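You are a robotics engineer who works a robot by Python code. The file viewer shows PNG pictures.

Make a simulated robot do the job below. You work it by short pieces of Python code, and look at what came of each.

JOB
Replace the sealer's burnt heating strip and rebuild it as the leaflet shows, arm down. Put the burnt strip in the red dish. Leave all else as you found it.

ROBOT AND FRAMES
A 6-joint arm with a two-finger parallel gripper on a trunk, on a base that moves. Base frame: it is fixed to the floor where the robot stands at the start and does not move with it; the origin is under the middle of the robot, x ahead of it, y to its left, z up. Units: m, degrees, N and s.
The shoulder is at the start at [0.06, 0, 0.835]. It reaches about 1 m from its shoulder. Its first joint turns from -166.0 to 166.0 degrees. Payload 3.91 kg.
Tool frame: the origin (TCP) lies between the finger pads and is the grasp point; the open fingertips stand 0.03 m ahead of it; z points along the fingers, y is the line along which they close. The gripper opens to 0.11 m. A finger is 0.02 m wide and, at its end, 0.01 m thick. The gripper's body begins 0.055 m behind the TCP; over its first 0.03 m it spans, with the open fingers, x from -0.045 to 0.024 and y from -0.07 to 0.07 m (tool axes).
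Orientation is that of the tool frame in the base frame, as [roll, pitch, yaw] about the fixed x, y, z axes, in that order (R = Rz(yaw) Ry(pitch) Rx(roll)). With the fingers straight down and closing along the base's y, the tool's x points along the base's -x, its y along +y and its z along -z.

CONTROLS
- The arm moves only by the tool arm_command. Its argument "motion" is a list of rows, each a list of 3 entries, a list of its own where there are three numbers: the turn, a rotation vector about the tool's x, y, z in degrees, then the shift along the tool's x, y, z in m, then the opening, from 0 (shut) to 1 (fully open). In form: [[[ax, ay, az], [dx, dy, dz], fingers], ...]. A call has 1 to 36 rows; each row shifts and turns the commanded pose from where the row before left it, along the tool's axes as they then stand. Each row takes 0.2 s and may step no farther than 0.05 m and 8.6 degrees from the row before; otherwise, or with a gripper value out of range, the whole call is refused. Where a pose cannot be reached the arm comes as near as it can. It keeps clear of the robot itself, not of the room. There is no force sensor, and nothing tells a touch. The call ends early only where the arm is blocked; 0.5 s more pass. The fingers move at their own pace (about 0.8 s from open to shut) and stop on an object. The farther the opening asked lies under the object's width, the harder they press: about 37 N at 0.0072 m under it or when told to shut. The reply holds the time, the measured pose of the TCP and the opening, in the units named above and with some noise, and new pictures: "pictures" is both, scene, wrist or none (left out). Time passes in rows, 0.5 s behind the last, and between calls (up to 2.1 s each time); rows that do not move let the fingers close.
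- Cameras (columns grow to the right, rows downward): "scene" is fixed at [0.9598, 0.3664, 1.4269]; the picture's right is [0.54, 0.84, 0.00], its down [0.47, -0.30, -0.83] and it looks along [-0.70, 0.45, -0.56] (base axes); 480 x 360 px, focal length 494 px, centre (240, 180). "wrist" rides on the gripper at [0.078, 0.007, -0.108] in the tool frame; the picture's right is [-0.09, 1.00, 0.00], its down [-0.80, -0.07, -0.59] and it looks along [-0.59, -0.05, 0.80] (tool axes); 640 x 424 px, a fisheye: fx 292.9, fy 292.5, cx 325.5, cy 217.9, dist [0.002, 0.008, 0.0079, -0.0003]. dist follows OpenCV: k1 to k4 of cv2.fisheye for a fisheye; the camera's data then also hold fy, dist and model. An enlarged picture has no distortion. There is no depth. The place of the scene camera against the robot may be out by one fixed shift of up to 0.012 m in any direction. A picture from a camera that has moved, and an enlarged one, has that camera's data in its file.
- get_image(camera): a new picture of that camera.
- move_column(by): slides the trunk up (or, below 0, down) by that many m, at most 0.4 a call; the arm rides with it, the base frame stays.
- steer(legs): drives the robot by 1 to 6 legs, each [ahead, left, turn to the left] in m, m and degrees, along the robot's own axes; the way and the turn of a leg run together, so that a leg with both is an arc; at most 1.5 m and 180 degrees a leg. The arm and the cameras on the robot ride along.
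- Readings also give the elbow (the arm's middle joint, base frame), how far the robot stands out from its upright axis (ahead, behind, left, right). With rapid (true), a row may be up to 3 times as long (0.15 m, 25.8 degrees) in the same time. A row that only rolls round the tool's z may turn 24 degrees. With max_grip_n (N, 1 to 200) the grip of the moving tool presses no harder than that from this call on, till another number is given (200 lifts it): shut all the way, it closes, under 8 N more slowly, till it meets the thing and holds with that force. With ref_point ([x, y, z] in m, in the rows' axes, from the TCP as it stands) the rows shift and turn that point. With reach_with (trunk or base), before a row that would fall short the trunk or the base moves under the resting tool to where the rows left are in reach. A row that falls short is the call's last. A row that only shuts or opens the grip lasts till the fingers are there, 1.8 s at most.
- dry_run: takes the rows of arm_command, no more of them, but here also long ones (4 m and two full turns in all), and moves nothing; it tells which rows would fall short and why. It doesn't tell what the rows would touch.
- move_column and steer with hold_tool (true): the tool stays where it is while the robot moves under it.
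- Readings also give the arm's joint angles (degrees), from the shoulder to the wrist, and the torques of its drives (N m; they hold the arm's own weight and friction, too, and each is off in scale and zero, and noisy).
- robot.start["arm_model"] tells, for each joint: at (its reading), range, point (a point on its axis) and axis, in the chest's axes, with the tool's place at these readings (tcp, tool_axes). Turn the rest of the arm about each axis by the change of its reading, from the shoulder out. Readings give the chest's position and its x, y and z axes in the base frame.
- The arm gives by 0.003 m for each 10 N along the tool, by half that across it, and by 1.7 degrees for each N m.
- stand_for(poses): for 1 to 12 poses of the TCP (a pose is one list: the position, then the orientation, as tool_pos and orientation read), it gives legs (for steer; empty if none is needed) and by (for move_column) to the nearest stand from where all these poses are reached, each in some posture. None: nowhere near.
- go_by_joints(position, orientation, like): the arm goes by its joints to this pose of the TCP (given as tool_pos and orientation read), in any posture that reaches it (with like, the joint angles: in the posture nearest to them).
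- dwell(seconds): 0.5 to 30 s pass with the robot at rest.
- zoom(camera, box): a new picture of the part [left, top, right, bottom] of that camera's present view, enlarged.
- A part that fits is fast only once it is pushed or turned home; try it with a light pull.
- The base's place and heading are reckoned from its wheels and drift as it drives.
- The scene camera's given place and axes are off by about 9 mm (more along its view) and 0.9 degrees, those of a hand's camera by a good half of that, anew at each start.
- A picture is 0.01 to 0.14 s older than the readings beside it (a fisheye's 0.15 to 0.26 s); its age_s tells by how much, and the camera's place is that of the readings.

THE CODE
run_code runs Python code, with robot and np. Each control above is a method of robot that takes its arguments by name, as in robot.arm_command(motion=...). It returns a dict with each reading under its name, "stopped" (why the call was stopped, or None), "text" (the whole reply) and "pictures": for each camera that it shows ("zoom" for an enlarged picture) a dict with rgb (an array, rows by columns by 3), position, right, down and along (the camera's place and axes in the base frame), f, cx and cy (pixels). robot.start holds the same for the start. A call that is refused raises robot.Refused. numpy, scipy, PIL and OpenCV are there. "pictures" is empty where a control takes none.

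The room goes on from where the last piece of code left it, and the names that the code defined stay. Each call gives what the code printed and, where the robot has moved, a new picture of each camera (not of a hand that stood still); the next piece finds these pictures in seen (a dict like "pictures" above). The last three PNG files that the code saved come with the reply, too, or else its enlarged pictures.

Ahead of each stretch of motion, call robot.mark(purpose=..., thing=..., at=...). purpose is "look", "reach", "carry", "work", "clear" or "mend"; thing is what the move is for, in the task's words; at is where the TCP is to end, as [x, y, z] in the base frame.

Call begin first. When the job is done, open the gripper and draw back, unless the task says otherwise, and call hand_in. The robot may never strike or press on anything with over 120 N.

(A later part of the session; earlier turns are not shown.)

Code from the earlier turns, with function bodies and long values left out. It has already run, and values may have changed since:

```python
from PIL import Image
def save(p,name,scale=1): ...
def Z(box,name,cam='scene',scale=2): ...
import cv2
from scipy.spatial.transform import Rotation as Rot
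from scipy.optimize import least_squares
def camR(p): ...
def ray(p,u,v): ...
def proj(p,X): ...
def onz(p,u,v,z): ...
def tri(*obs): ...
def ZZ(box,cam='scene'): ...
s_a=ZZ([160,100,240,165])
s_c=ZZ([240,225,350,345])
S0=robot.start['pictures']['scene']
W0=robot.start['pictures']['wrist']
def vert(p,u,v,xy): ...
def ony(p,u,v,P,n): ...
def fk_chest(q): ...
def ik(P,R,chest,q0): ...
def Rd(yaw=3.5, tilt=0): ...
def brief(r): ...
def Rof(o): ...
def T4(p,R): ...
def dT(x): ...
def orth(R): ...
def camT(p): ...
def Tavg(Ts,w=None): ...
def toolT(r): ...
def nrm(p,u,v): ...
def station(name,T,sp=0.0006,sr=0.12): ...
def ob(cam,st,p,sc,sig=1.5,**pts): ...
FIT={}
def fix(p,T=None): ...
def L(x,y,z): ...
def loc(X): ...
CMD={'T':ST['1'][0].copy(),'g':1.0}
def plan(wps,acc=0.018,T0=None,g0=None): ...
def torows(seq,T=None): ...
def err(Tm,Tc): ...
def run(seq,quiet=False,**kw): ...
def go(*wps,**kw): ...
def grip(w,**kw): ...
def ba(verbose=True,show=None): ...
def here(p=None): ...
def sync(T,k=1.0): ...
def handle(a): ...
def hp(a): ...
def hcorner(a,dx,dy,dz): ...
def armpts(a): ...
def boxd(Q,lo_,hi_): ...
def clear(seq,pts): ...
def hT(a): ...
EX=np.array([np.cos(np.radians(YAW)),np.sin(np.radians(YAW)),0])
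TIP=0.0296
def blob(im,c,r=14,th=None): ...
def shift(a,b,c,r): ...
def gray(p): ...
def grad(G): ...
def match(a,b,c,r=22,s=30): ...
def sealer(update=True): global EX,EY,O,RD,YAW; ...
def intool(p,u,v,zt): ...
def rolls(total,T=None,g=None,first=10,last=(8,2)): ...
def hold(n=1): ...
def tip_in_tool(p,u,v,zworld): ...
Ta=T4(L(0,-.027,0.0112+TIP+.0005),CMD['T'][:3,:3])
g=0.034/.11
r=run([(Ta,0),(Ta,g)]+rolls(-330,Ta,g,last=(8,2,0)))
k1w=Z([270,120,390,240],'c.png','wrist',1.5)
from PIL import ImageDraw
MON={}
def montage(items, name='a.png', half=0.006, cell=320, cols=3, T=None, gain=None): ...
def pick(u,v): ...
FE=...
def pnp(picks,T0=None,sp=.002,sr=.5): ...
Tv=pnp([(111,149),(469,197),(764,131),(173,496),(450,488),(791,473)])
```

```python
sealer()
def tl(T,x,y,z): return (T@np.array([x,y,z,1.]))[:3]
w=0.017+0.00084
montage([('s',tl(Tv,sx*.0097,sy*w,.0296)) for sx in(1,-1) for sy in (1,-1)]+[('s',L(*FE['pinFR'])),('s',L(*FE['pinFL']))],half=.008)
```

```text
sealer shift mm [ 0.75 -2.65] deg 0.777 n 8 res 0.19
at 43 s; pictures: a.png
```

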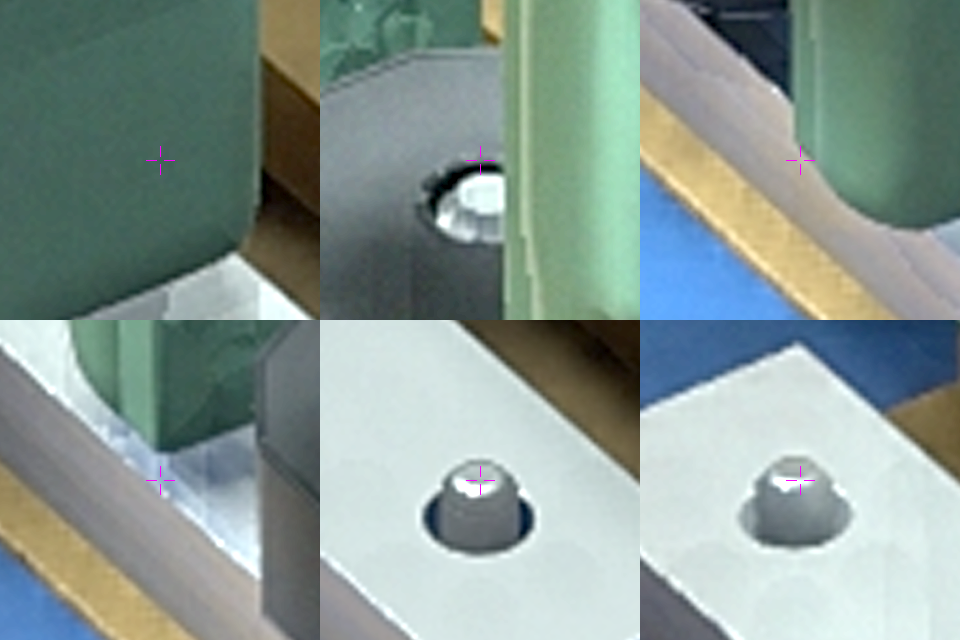

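```python
kn=ZZ([270,120,390,240],'wrist');print(kn['age_s'],k1w['age_s'],kn['position'],k1w['position'])
for c in [(290,400),(560,220),(100,185),(450,425)]: print(match(k1w,kn,c))
Wn=robot.get_image(camera='wrist')['pictures']['wrist']
for c in [(187,105),(435,62),(530,118),(125,178)]: print(match(seen['wrist'],Wn,c,12,8))
print(CMD['r']['text'])
Image.fromarray(np.zeros((8,8,3),'uint8')).save('a.png')
```

```text
0.177 0.177 [0.4213 0.7623 1.0465] [0.4213 0.7623 1.0465]
(array([0.0075, 0.001 ]), np.float32(0.99879897))
(array([-0.0225,  0.0018]), np.float32(0.9992135))
(array([-0.1106, -0.0282]), np.float32(0.9946754))
(array([0.0138, 0.0002]), np.float32(0.998655))
(array([-0.0106, -0.0241]), np.float32(0.9997325))
(array([0.0098, 0.0063]), np.float32(0.99957))
(array([0.011 , 0.0143]), np.float32(0.9995015))
(array([-0.0173,  0.0077]), np.float32(0.9981181))
time: 43.3
tool_pos: [0.4155, 0.6842, 0.9376]
orientation: [-179.8, 0.1, 89.9]
gripper_width: 0.034
joint angles: [-73.7, 46.0, 0.0, 78.2, 0.4, 55.9, 163.5]
joint torques: [-1.68, -27.16, -2.61, -8.76, -1.0, 0.02, 0.19]
elbow: [0.2777, 0.4418, 1.3866]
joints allow a turn about the tool's z of: [10.0, -330.0]
trunk travel left (down, up): [-0.47, 0.07]
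robot x, y, heading: [0.1382, 0.1796, -0.3]
stands out: [0.331, 0.28, 0.609, 0.28]
chest position: [0.1418, 0.1815, 1.0517]
chest axes: [[1.0, -0.001, -0.0001], [0.001, 1.0, -0.0019], [0.0001, 0.0019, 1.0]]
at 43 s; pictures: a.png
```

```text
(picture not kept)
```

```python
Ta=CMD['T']@T4([.0004,-.0010,0],np.eye(3))
run([(Ta,CMD['g']),(Ta,0)])
ref3=ZZ([270,120,390,240],'wrist')
Tb=T4(Ta[:3,3]+[0,0,.002],Ta[:3,:3])
r=run([(Tb,0)]+rolls(330,Tb,0,last=(8,2,0)))
k1w=Z([270,120,390,240],'c.png','wrist',1.5)
Image.fromarray(np.clip(shift(ref3,k1w,(301,390),45)*2,0,255).astype('uint8')).save('a.png')
sealer()
```

```text
t 44.0 rows 2 pos [0.4148, 0.6864, 0.936] w 0.0233 err mm [ 0.8  0.7 -1.1] deg [-0.3  0.4  0.3] tq [-0.12, -26.96, -2.53, -9.13, -1.05, 0.07, 0.11]
t 48.0 rows 19 pos [0.4151, 0.6856, 0.9368] w 0.0233 err mm [ 1.1 -0.1 -2.3] deg [-0.21  0.24  0.2 ] tq [0.46, -29.71, -2.53, -9.64, -1.64, 0.22, 0.16]
sealer shift mm [ 0.74 -2.64] deg 0.776 n 8 res 0.19
at 48 s; pictures: scene, wrist, c.png, a.png
```

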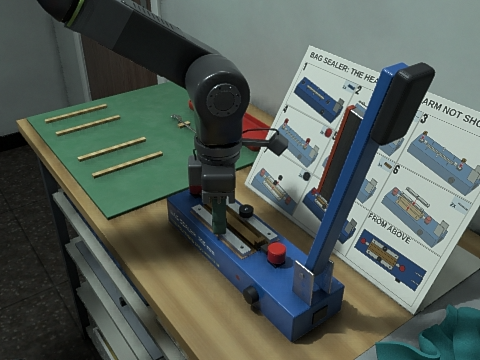

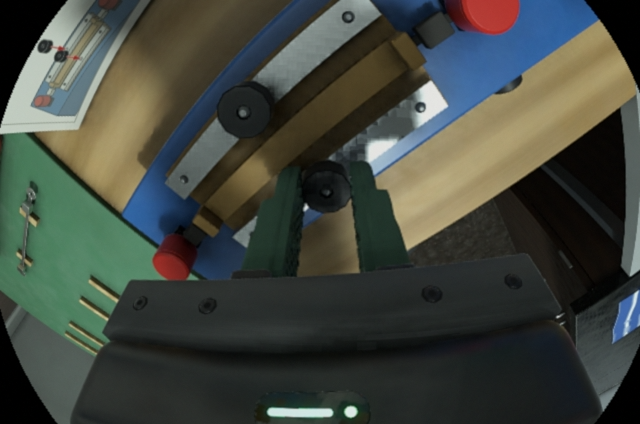

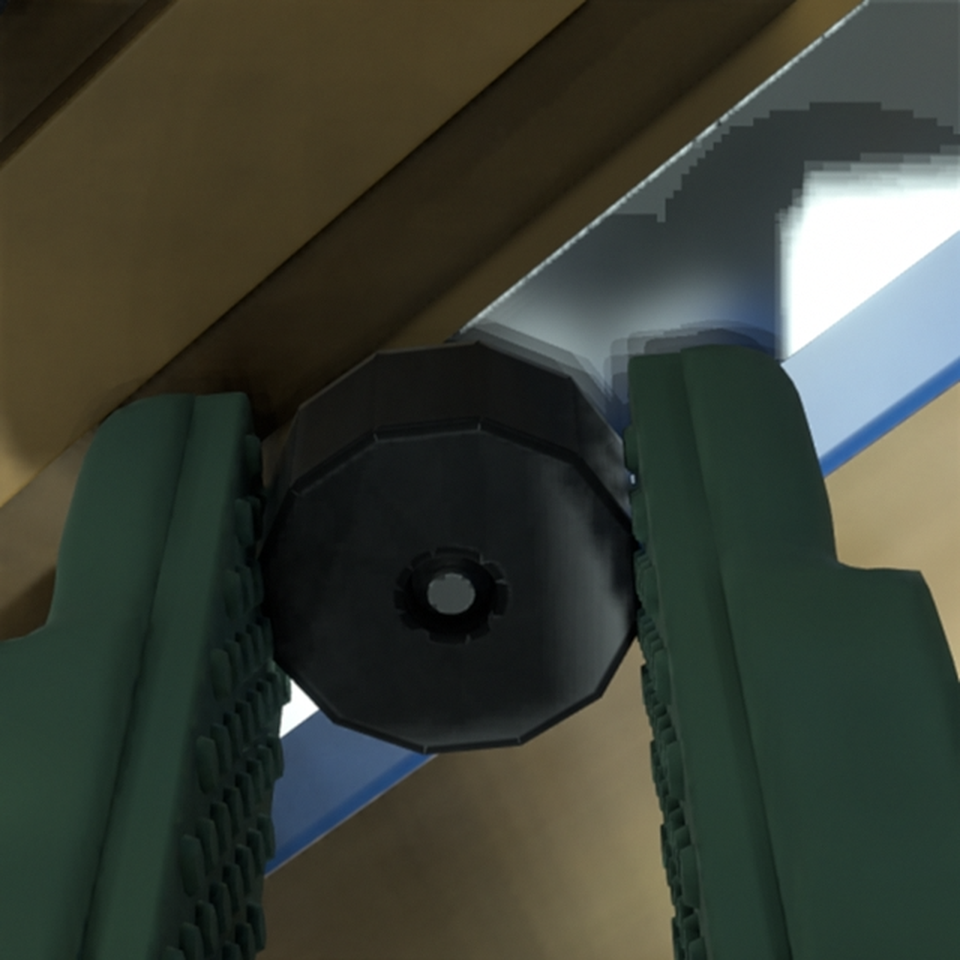

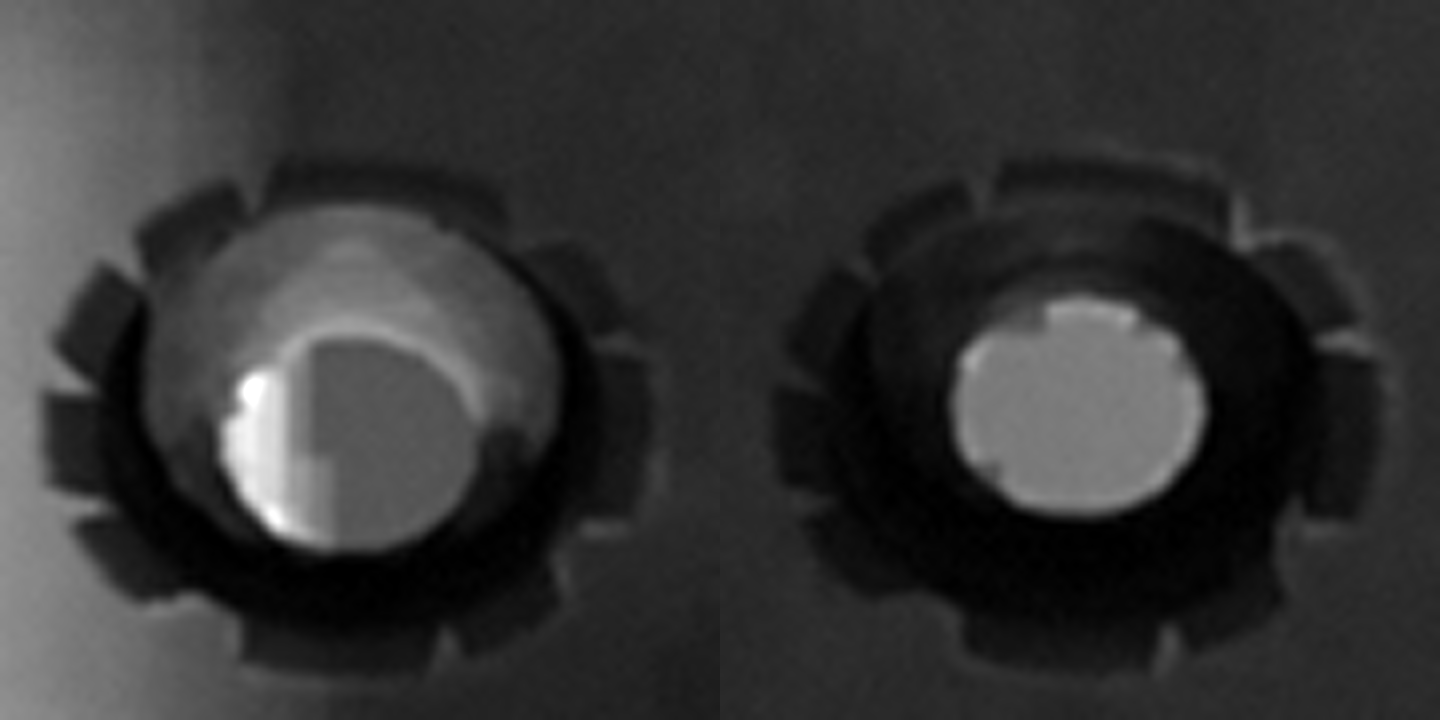

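```python
def unscrew_stroke(Tgrip,ang=330,gopen=0.034,pull=0.0025,back=True):
    # Tgrip: unloaded grip position; orientation is taken from the present one
    g=gopen/.11
    if back:
        Ta=T4(Tgrip,CMD['T'][:3,:3])
        s=[(Ta,0),(Ta,g)]+rolls(-ang,Ta,g,last=(8,));Ta=s[-1][0]
        run(s+[(Ta,g),(Ta,0)])
    a=ZZ([270,120,390,240],'wrist')
    Tb=T4(Tgrip+np.array([0,0,pull]),CMD['T'][:3,:3])
    r=run([(Tb,0)]+rolls(ang,Tb,0,last=(8,2)))
    b=ZZ([270,120,390,240],'wrist')
    Image.fromarray(np.clip(shift(a,b,(301,390),60)*2,0,255).astype('uint8')).save('a.png')
    return r
pg=Ta[:3,3]+[-.0004,0,.0005]
r=unscrew_stroke(pg)
```

```text
t 53.0 rows 20 pos [0.4152, 0.6856, 0.9368] w 0.0234 err mm [ 1.6 -0.1 -0.8] deg [ 0.   0.2 -0.2] tq [-0.54, -26.93, -2.36, -9.14, -0.94, 0.01, 0.16]
t 57.0 rows 18 pos [0.4152, 0.6851, 0.9391] w 0.0232 err mm [ 1.6 -0.6 -1. ] deg [-0.35  0.2   0.2 ] tq [-1.74, -30.25, -2.62, -12.14, -1.07, -0.73, 0.21]
at 57 s; pictures: scene, wrist, a.png
```

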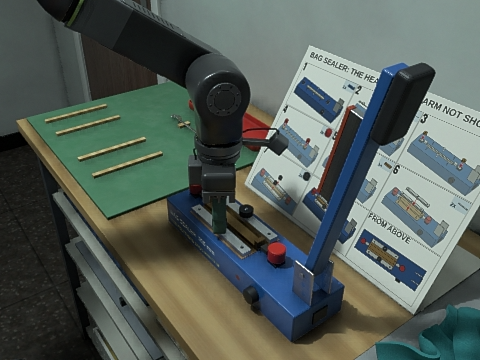

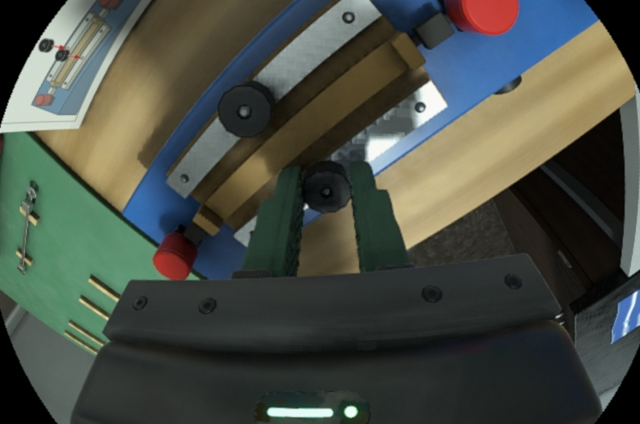

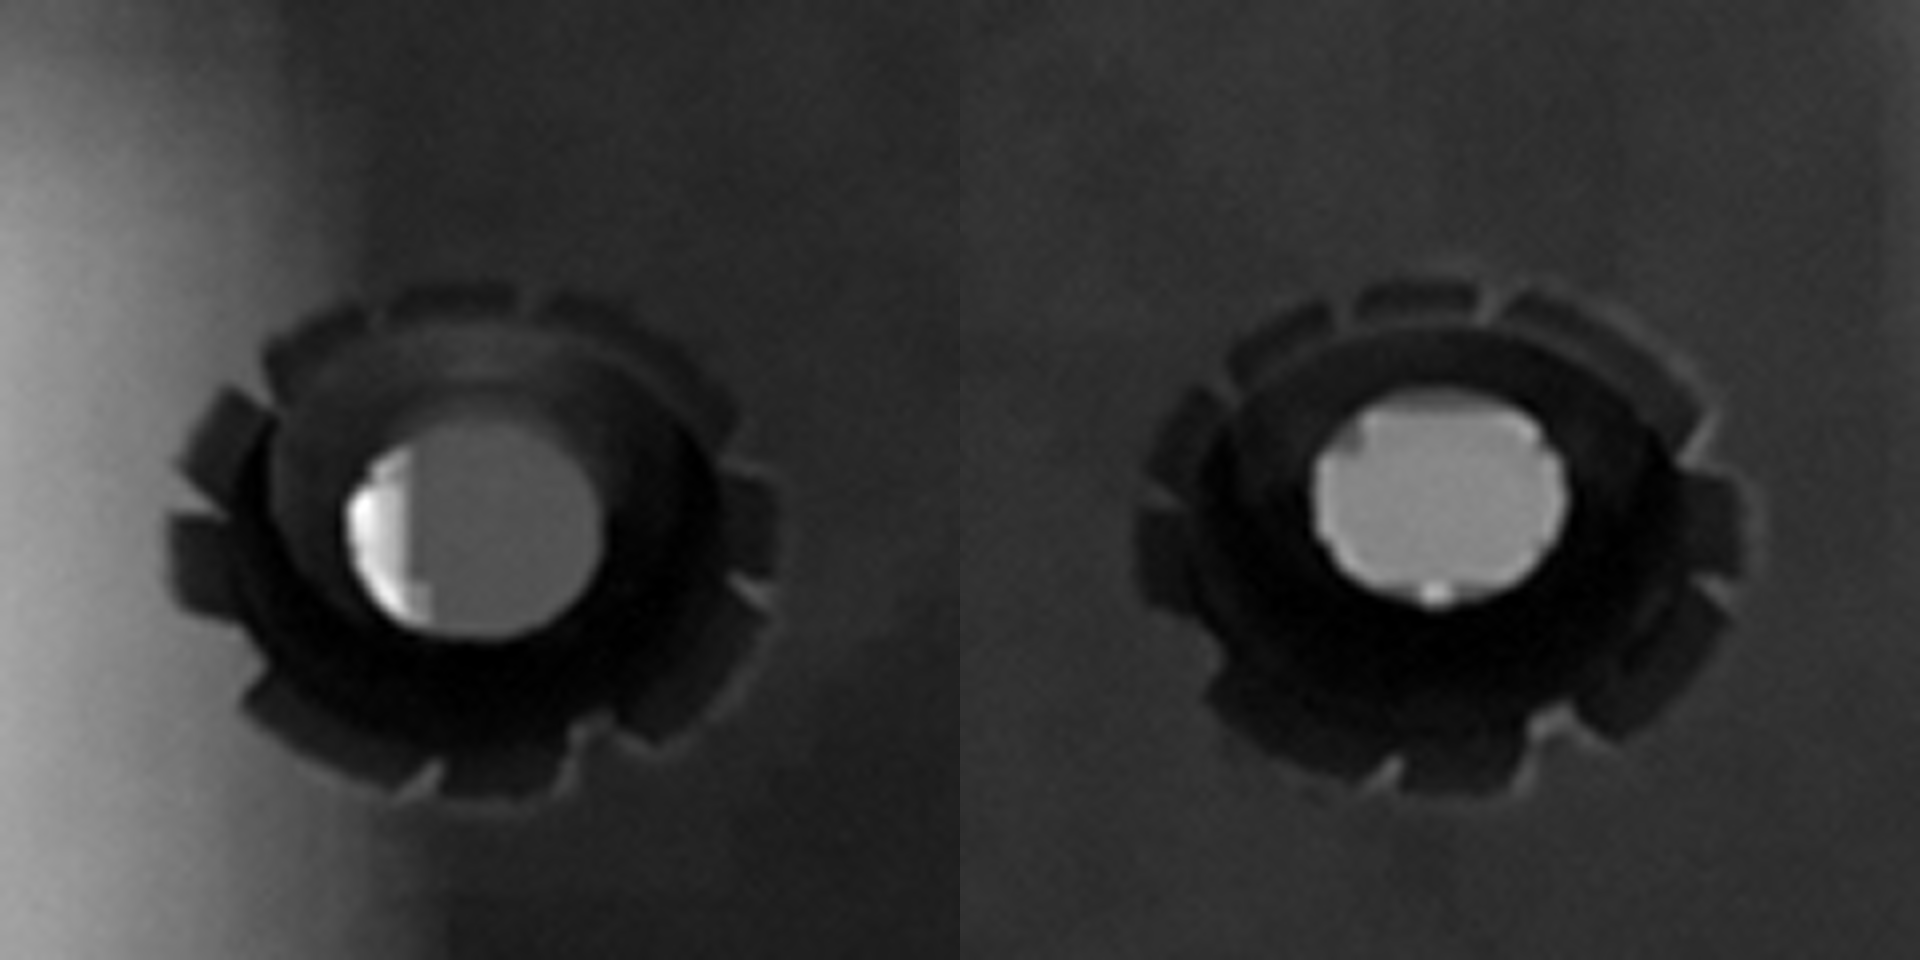

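```python
pg=pg+[.0003,-.0002,.00073]
r=unscrew_stroke(pg)
```

```text
t 61.8 rows 20 pos [0.4155, 0.6848, 0.9378] w 0.0233 err mm [ 1.6 -0.7 -0.5] deg [ 0.   0.2 -0.4] tq [-1.09, -27.04, -2.72, -8.73, -0.79, 0.04, 0.09]
t 65.7 rows 18 pos [0.4152, 0.6849, 0.9388] w 0.0231 err mm [ 1.3 -0.6 -2. ] deg [-0.26  0.15  0.2 ] tq [0.44, -32.16, -2.61, -11.88, -2.17, -0.59, 0.21]
at 66 s; pictures: scene, wrist, a.png
```

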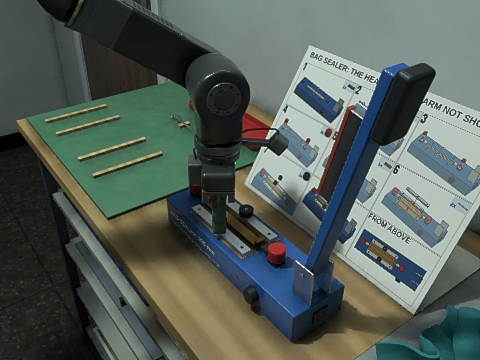

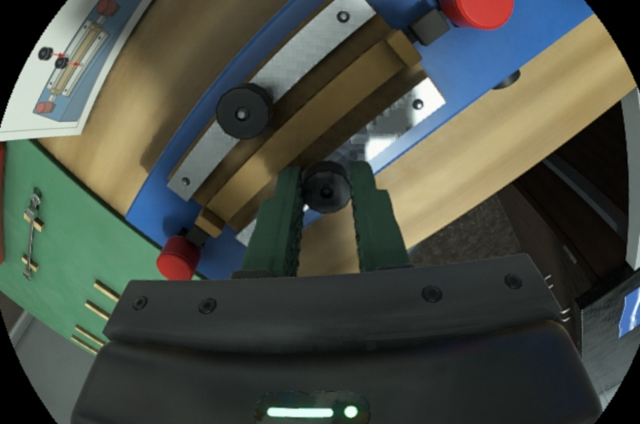

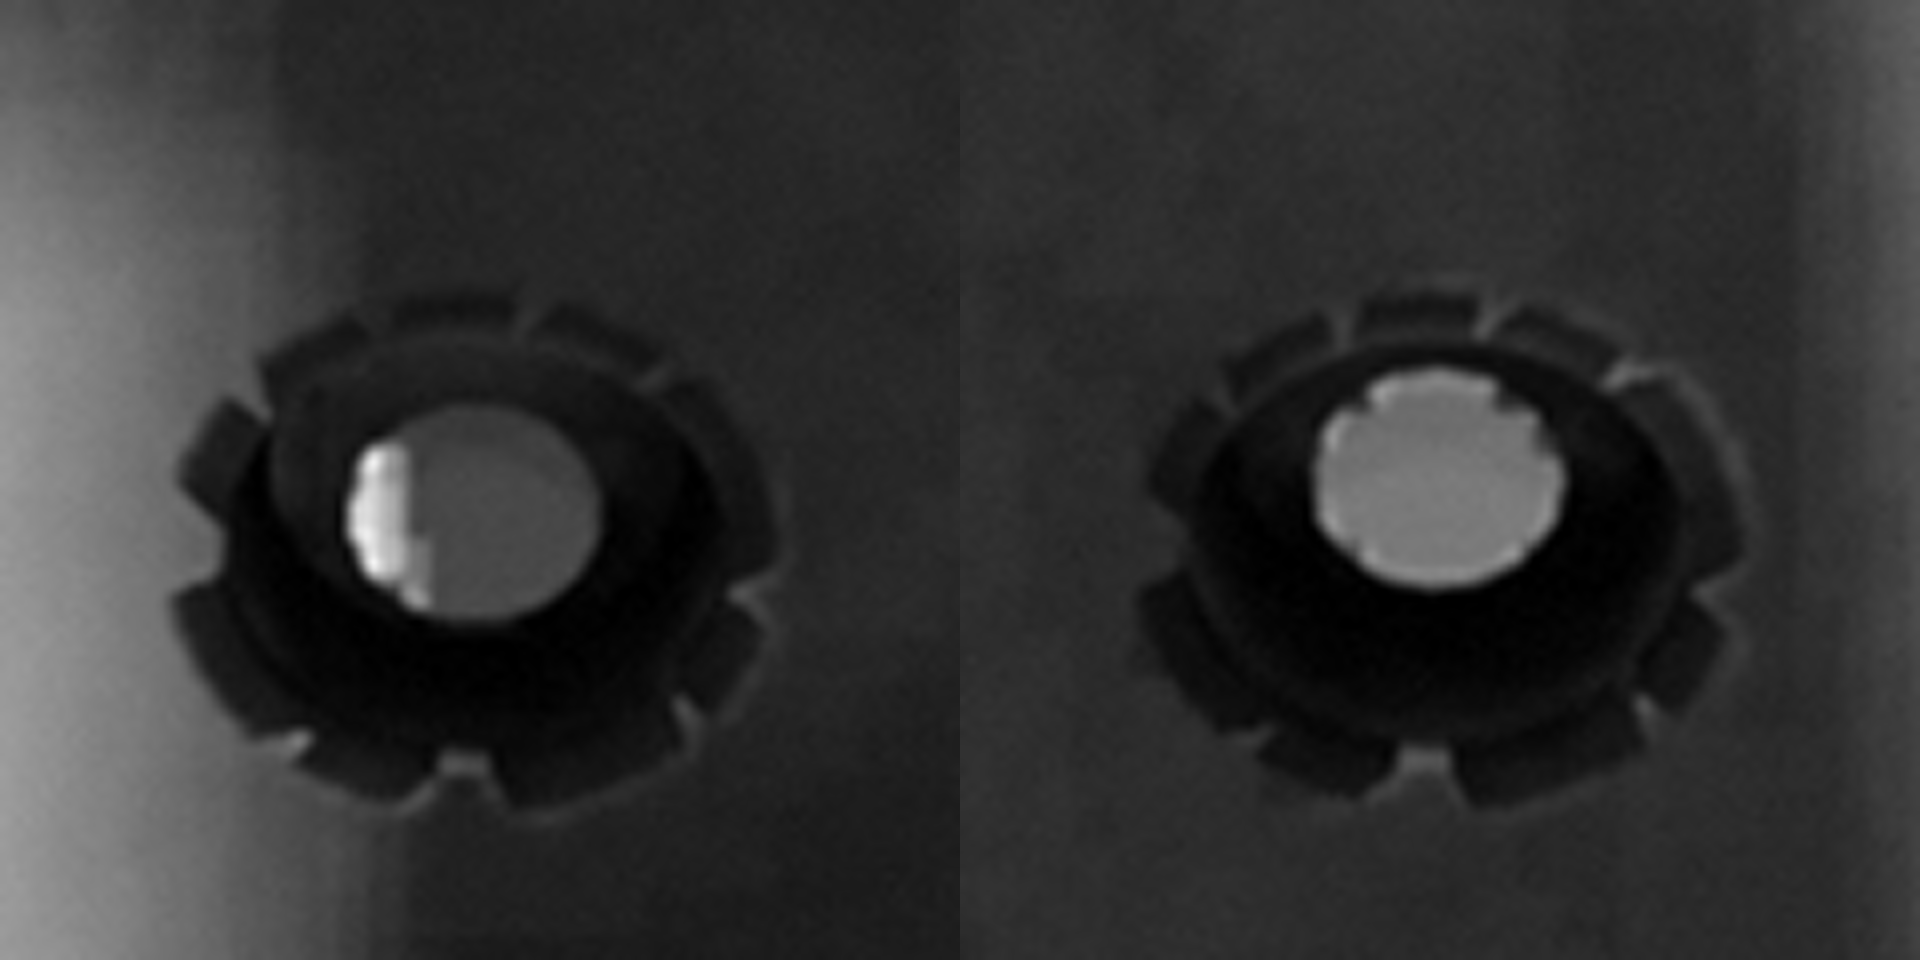

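```python
sealer()
BOXK=[200,190,245,240]
prev=ZZ(BOXK);save(prev,'b.png',2)
def rise(a,b,X,r=28):
    c=proj(fix(a),X)[0];d,q=match(a,b,c,r,25);s=proj(fix(a),X+[0,0,.001])[0]-c
    return float(d@s/(s@s)),float(q)
TURN={'F':1214}
for i in range(3):
    pg=pg+[0,0,.00073]
    r=unscrew_stroke(pg);TURN['F']+=330
    cur=ZZ(BOXK);X=CMD['T'][:3,3]+[0.0,0,0]
    Xf=tl(CMD['T'],0,.0225,.004) if (CMD['T'][:3,1]@EX)>0 else tl(CMD['T'],0,-.0225,.004)
    h,q=rise(prev,cur,Xf+[0,0,-.02]);print('turned',TURN['F'],'rise mm',round(h,2),round(q,2));prev=cur
    if h>1.3 or q<.7 or r['joint torques'][1]>-28.5: break
save(cur,'c.png',2)
```

```text
sealer shift mm [ 0.74 -2.64] deg 0.776 n 8 res 0.2
t 70.8 rows 20 pos [0.4153, 0.6851, 0.939] w 0.0231 err mm [ 1.4 -0.4 -0.1] deg [-0.3  0.3 -0. ] tq [-0.37, -27.03, -2.97, -8.61, -1.32, -0.21, 0.17]
t 74.8 rows 18 pos [0.4135, 0.6849, 0.9406] w 0.0231 err mm [-0.4 -0.6 -1. ] deg [-0.22  0.01 -0.1 ] tq [-1.2, -26.69, -2.88, -8.45, -1.11, 0.02, 0.26]
turned 1544 rise mm 3.06 0.93
at 75 s; pictures: scene, wrist, b.png, a.png, c.png
```

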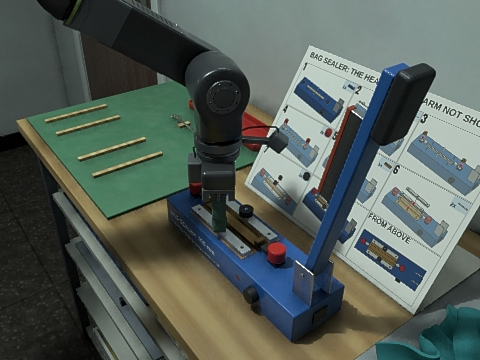

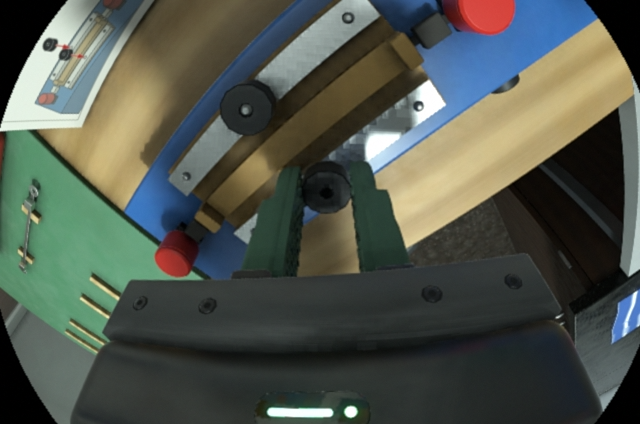

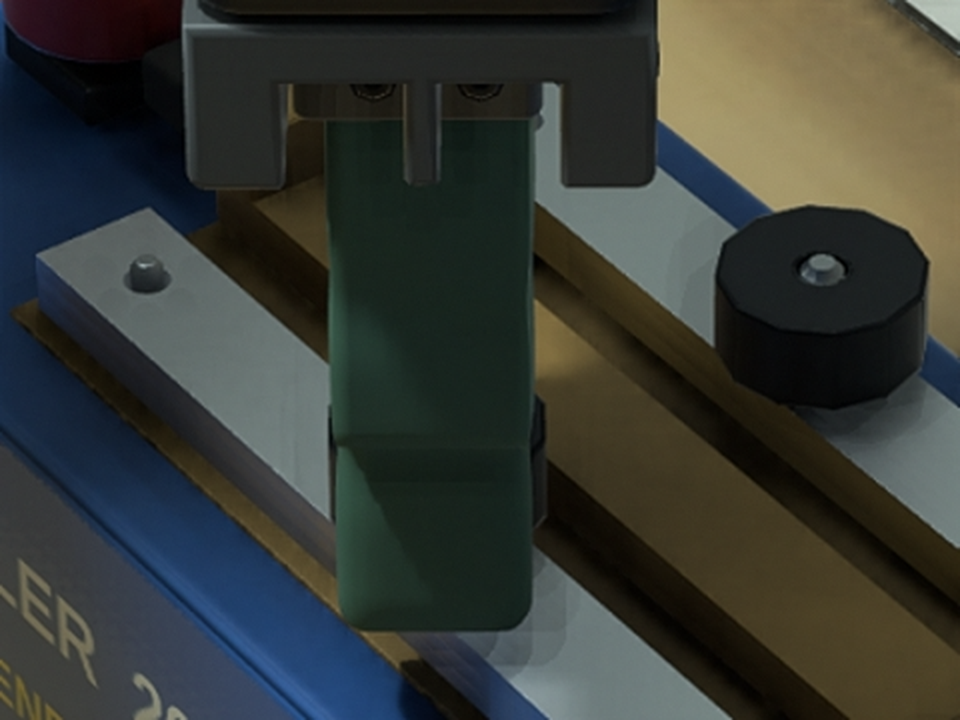

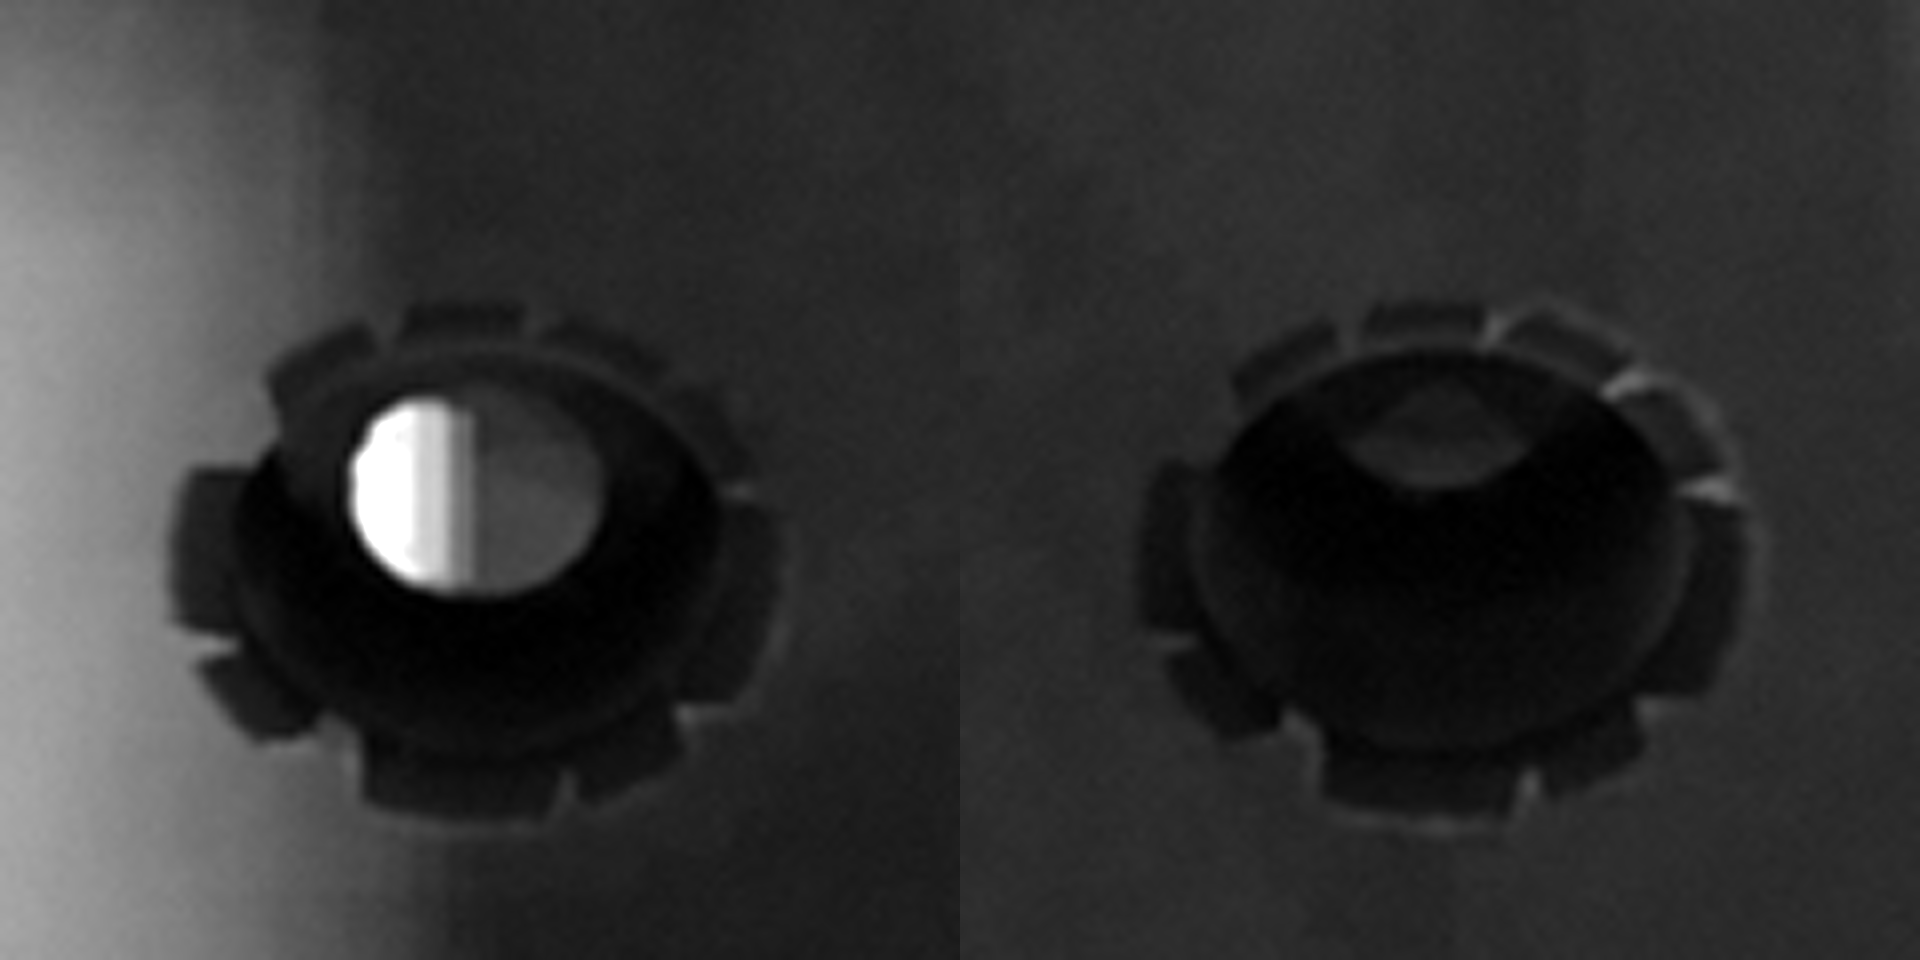

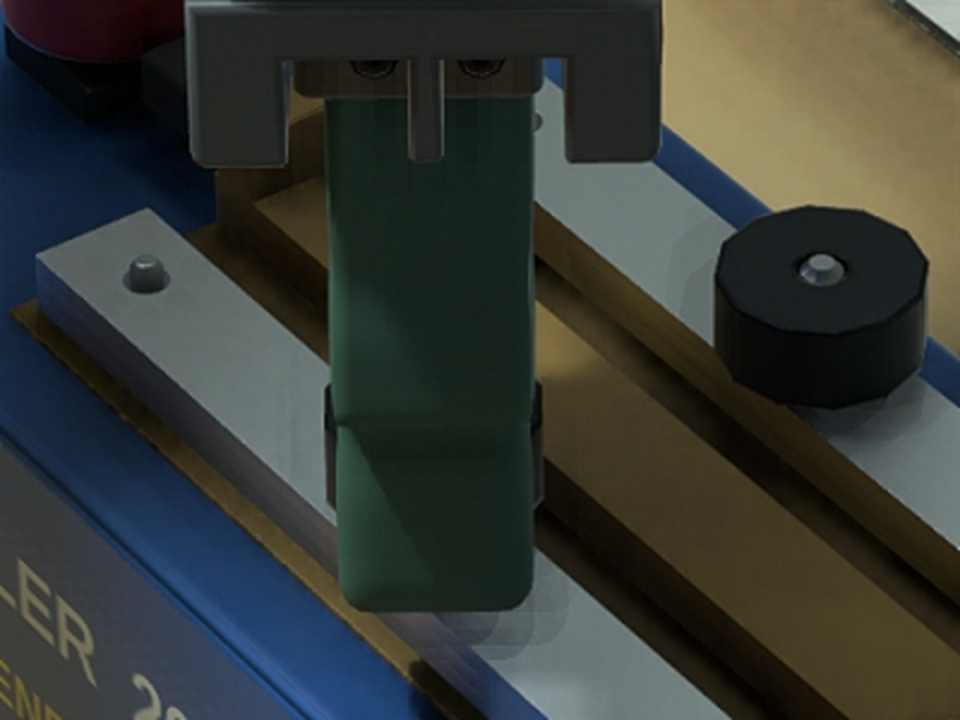

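```python
m1=Z([85,160,165,225],'a.png'); m2=Z([160,100,240,165],'b.png'); m3=Z([20,90,180,210],'c.png')
```

```text
at 75 s; pictures: a.png, b.png, c.png
```

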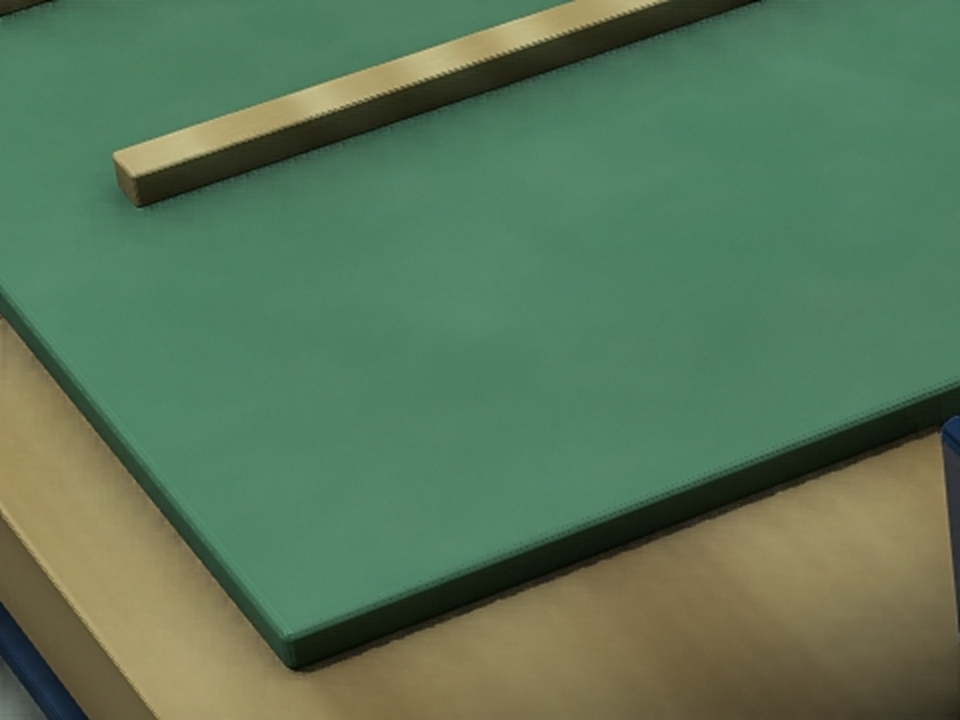

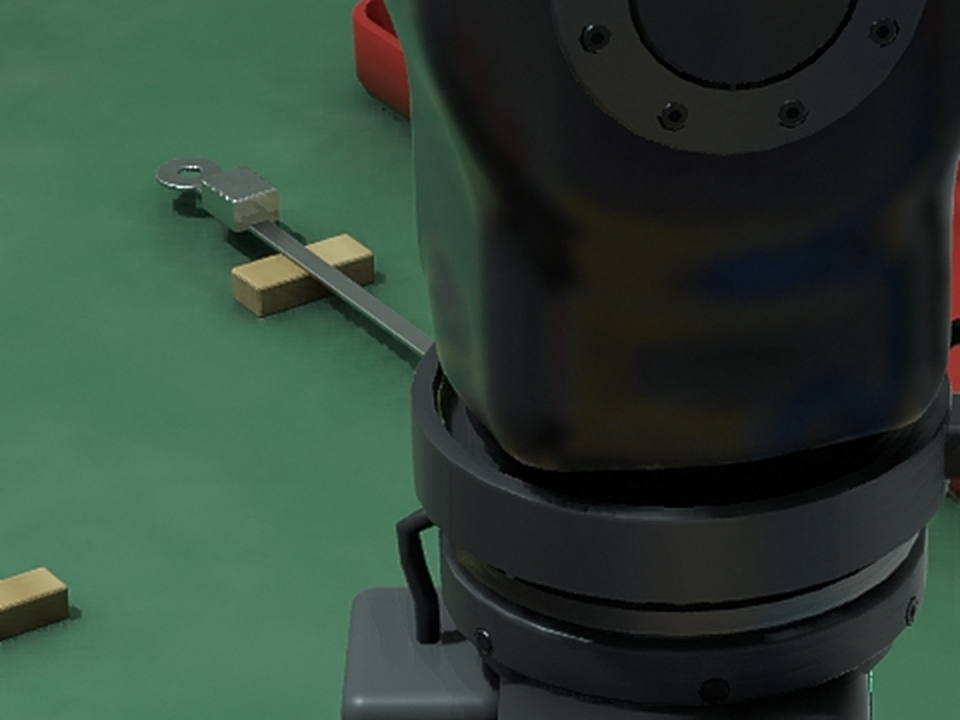

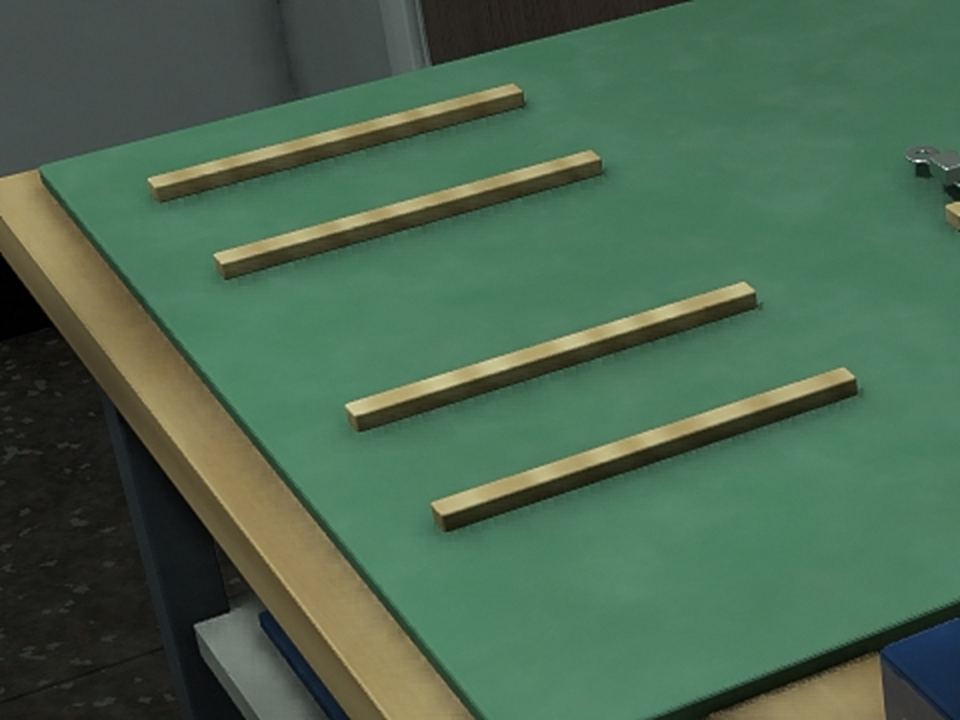

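```python
a=fix(m1);b=fix(m3)
B=onz(fix(s_c),468/2,552/2,.8958);print('table',vert(fix(s_c),455/2,702/2,B[:2]))
c=onz(a,293/2,669/2,.8458);print('mat corner',c,vert(a,289/2,637/2,c[:2]))
c=onz(a,138/2,208/2,.8518);print('stick',c,vert(a,135/2,177/2,c[:2]))
c=onz(fix(s_a),560/2,541/2,.8518);print('block',c,vert(fix(s_a),558/2,511/2,c[:2]))
print('mat edge',onz(a,955/2,382/2,.8518))
for nm,pp in dict(s1=[(152,181),(518,88)],s2=[(219,258),(596,154)],s3=[(351,410),(749,287)],s4=[(438,508),(851,373)]).items():
    print(nm,[onz(b,u/2,v/2,.8578) for u,v in pp])
Image.fromarray(np.zeros((8,8,3),'uint8')).save('a.png')
```

```text
table [0.6205 0.6785 0.8446]
mat corner [0.2267 0.5567 0.8458] [0.2267 0.557  0.8525]
stick [0.0876 0.5779 0.8518] [0.0877 0.5784 0.8586]
block [0.1021 0.8347 0.8518] [0.102  0.8346 0.8588]
mat edge [0.2175 0.6823 0.8518]
s1 [array([-0.2203,  0.5592,  0.8578]), array([-0.2282,  0.7174,  0.8578])]
s2 [array([-0.1392,  0.5644,  0.8578]), array([-0.1492,  0.723 ,  0.8578])]
s3 [array([0.0014, 0.5732, 0.8578]), array([-0.0089,  0.7315,  0.8578])]
s4 [array([0.0808, 0.5788, 0.8578]), array([0.0716, 0.7373, 0.8578])]
at 75 s; pictures: a.png
```

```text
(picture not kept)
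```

```python
ZM=0.8515
def slot(i): y=0.60+0.04*i; return np.array([0.178-(y-0.56)*0.065,y,ZM])
RS=Rd(93.7)
def yawof(T): return np.degrees(np.arctan2(-T[1,0],-T[0,0]))
PARK={}
cur=CMD['T'][:3,3].copy();s0=slot(0)
robot.mark(purpose='carry',thing="front black knob",at=(s0+[0,0,TIP+.002]).tolist())
seq=plan([dict(p=cur+[0,0,.014],v=.008,r=.002),dict(p=cur+[0,0,.04],r=.015),dict(p=s0+[0,0,.085],R=RS,r=.04),dict(p=s0+[0,0,TIP+.008],v=.03)])
r=run(seq+[seq[-1]])
montage([('s',tl(CMD['T'],0,0,.028))],half=.025,cell=640,cols=1)
k1w=Z([270,120,390,240],'c.png','wrist',1.5)
```

```text
t 79.8 rows 24 pos [0.174, 0.6015, 0.8898] w 0.0231 err mm [-1.4  1.5  0.7] deg [ 0.08  0.31 -0.1 ] tq [-1.88, -21.9, -2.46, -6.03, -0.73, -0.1, 0.18]
at 80 s; pictures: scene, wrist, a.png, c.png
```

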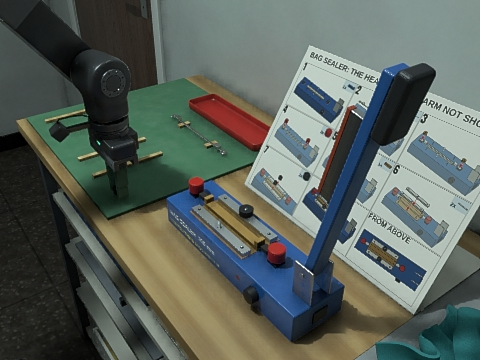

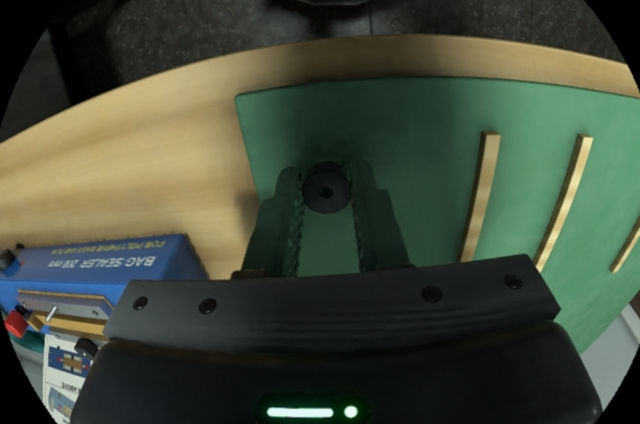

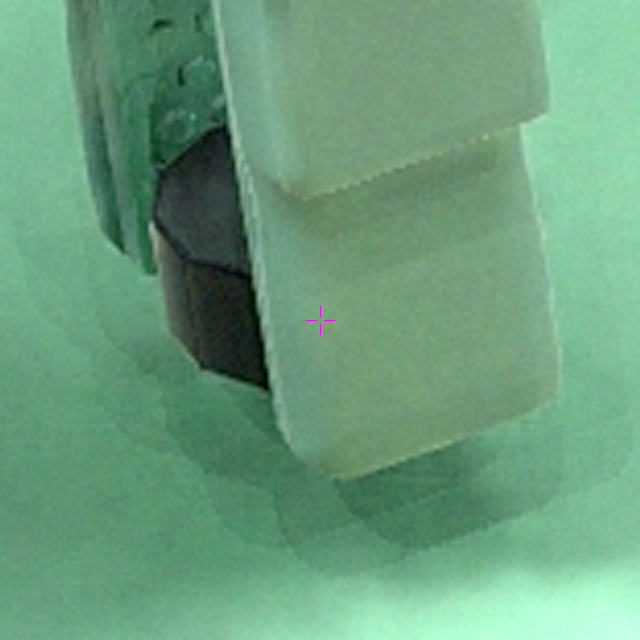

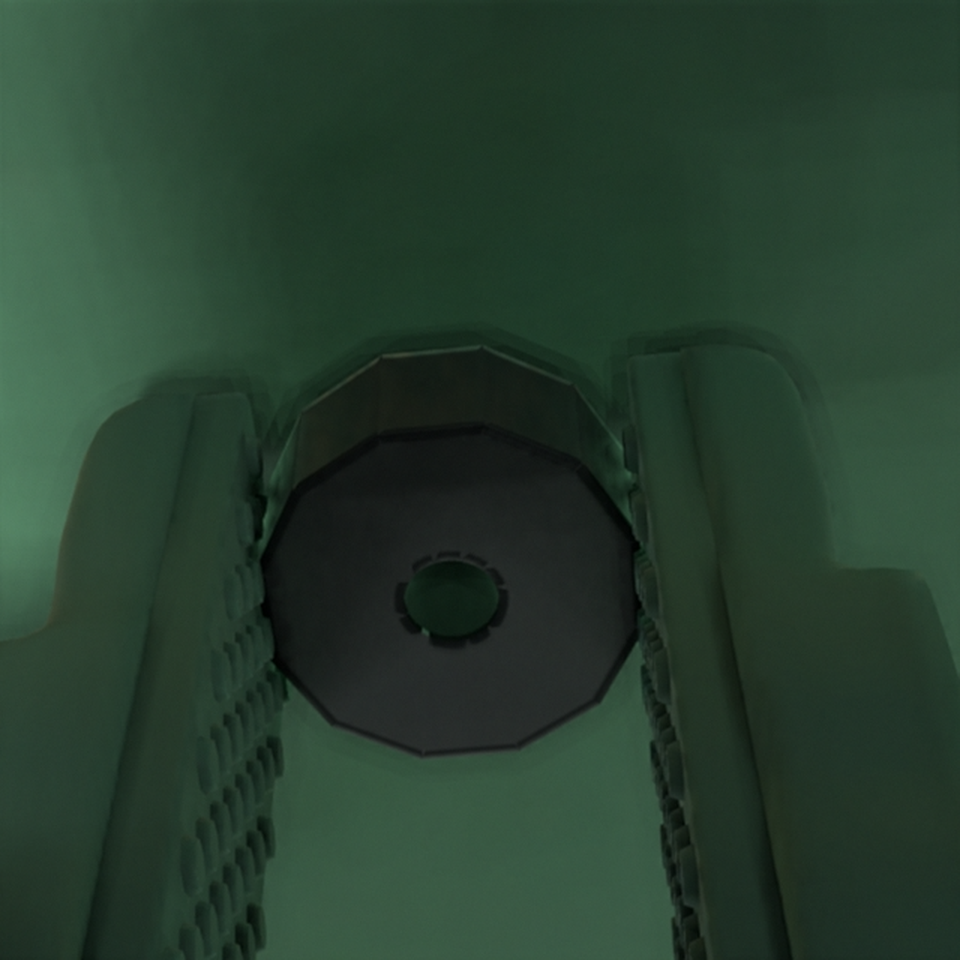

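```python
Tn=here(seen['wrist'])
montage([('w',np.array([0.2267,0.557,0.8525])),('w',np.array([0.0877,0.5784,0.8586])),('s',L(0,-.027,.016))],half=.012,T=Tn)
```

```text
at 80 s; pictures: a.png
```

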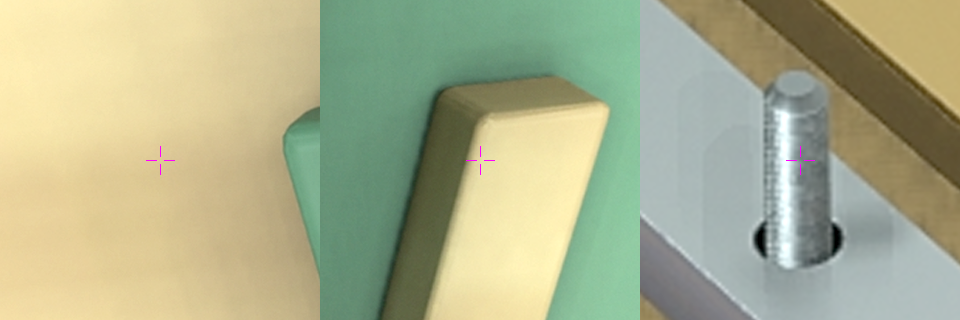

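```python
for (u,v),(a_,b_) in [((285,137),(289,637)),((484,115),(135,177)),((607,105),(113,153))]:
    cam,X,z,a,b=pick(u,v);print(tri((fix(z,Tn),a,b),(fix(m1),a_/2,b_/2)))
print(err(Tn,CMD['T']))
W4=seen['wrist'];T4n=Tn
montage([('w',L(*FE['studF'])),('w',L(*FE['pinFL'])),('w',L(-.074,-.038,.0005))]+[('s',tl(Tn,sx*.0097,sy*.0124,.0296)) for sx,sy in((1,1),(1,-1),(-1,-1))],half=.012,T=Tn)
```

```text
(array([0.2191, 0.558 , 0.8464]), [0.0009, 0.0009])
(array([0.0879, 0.5769, 0.8582]), [0.0016, 0.0016])
(array([0.0802, 0.5757, 0.8597]), [0.0014, 0.0014])
(array([-1.5608,  1.0961,  0.8516]), array([ 0.08  ,  0.3132, -0.1059]))
at 80 s; pictures: a.png
```

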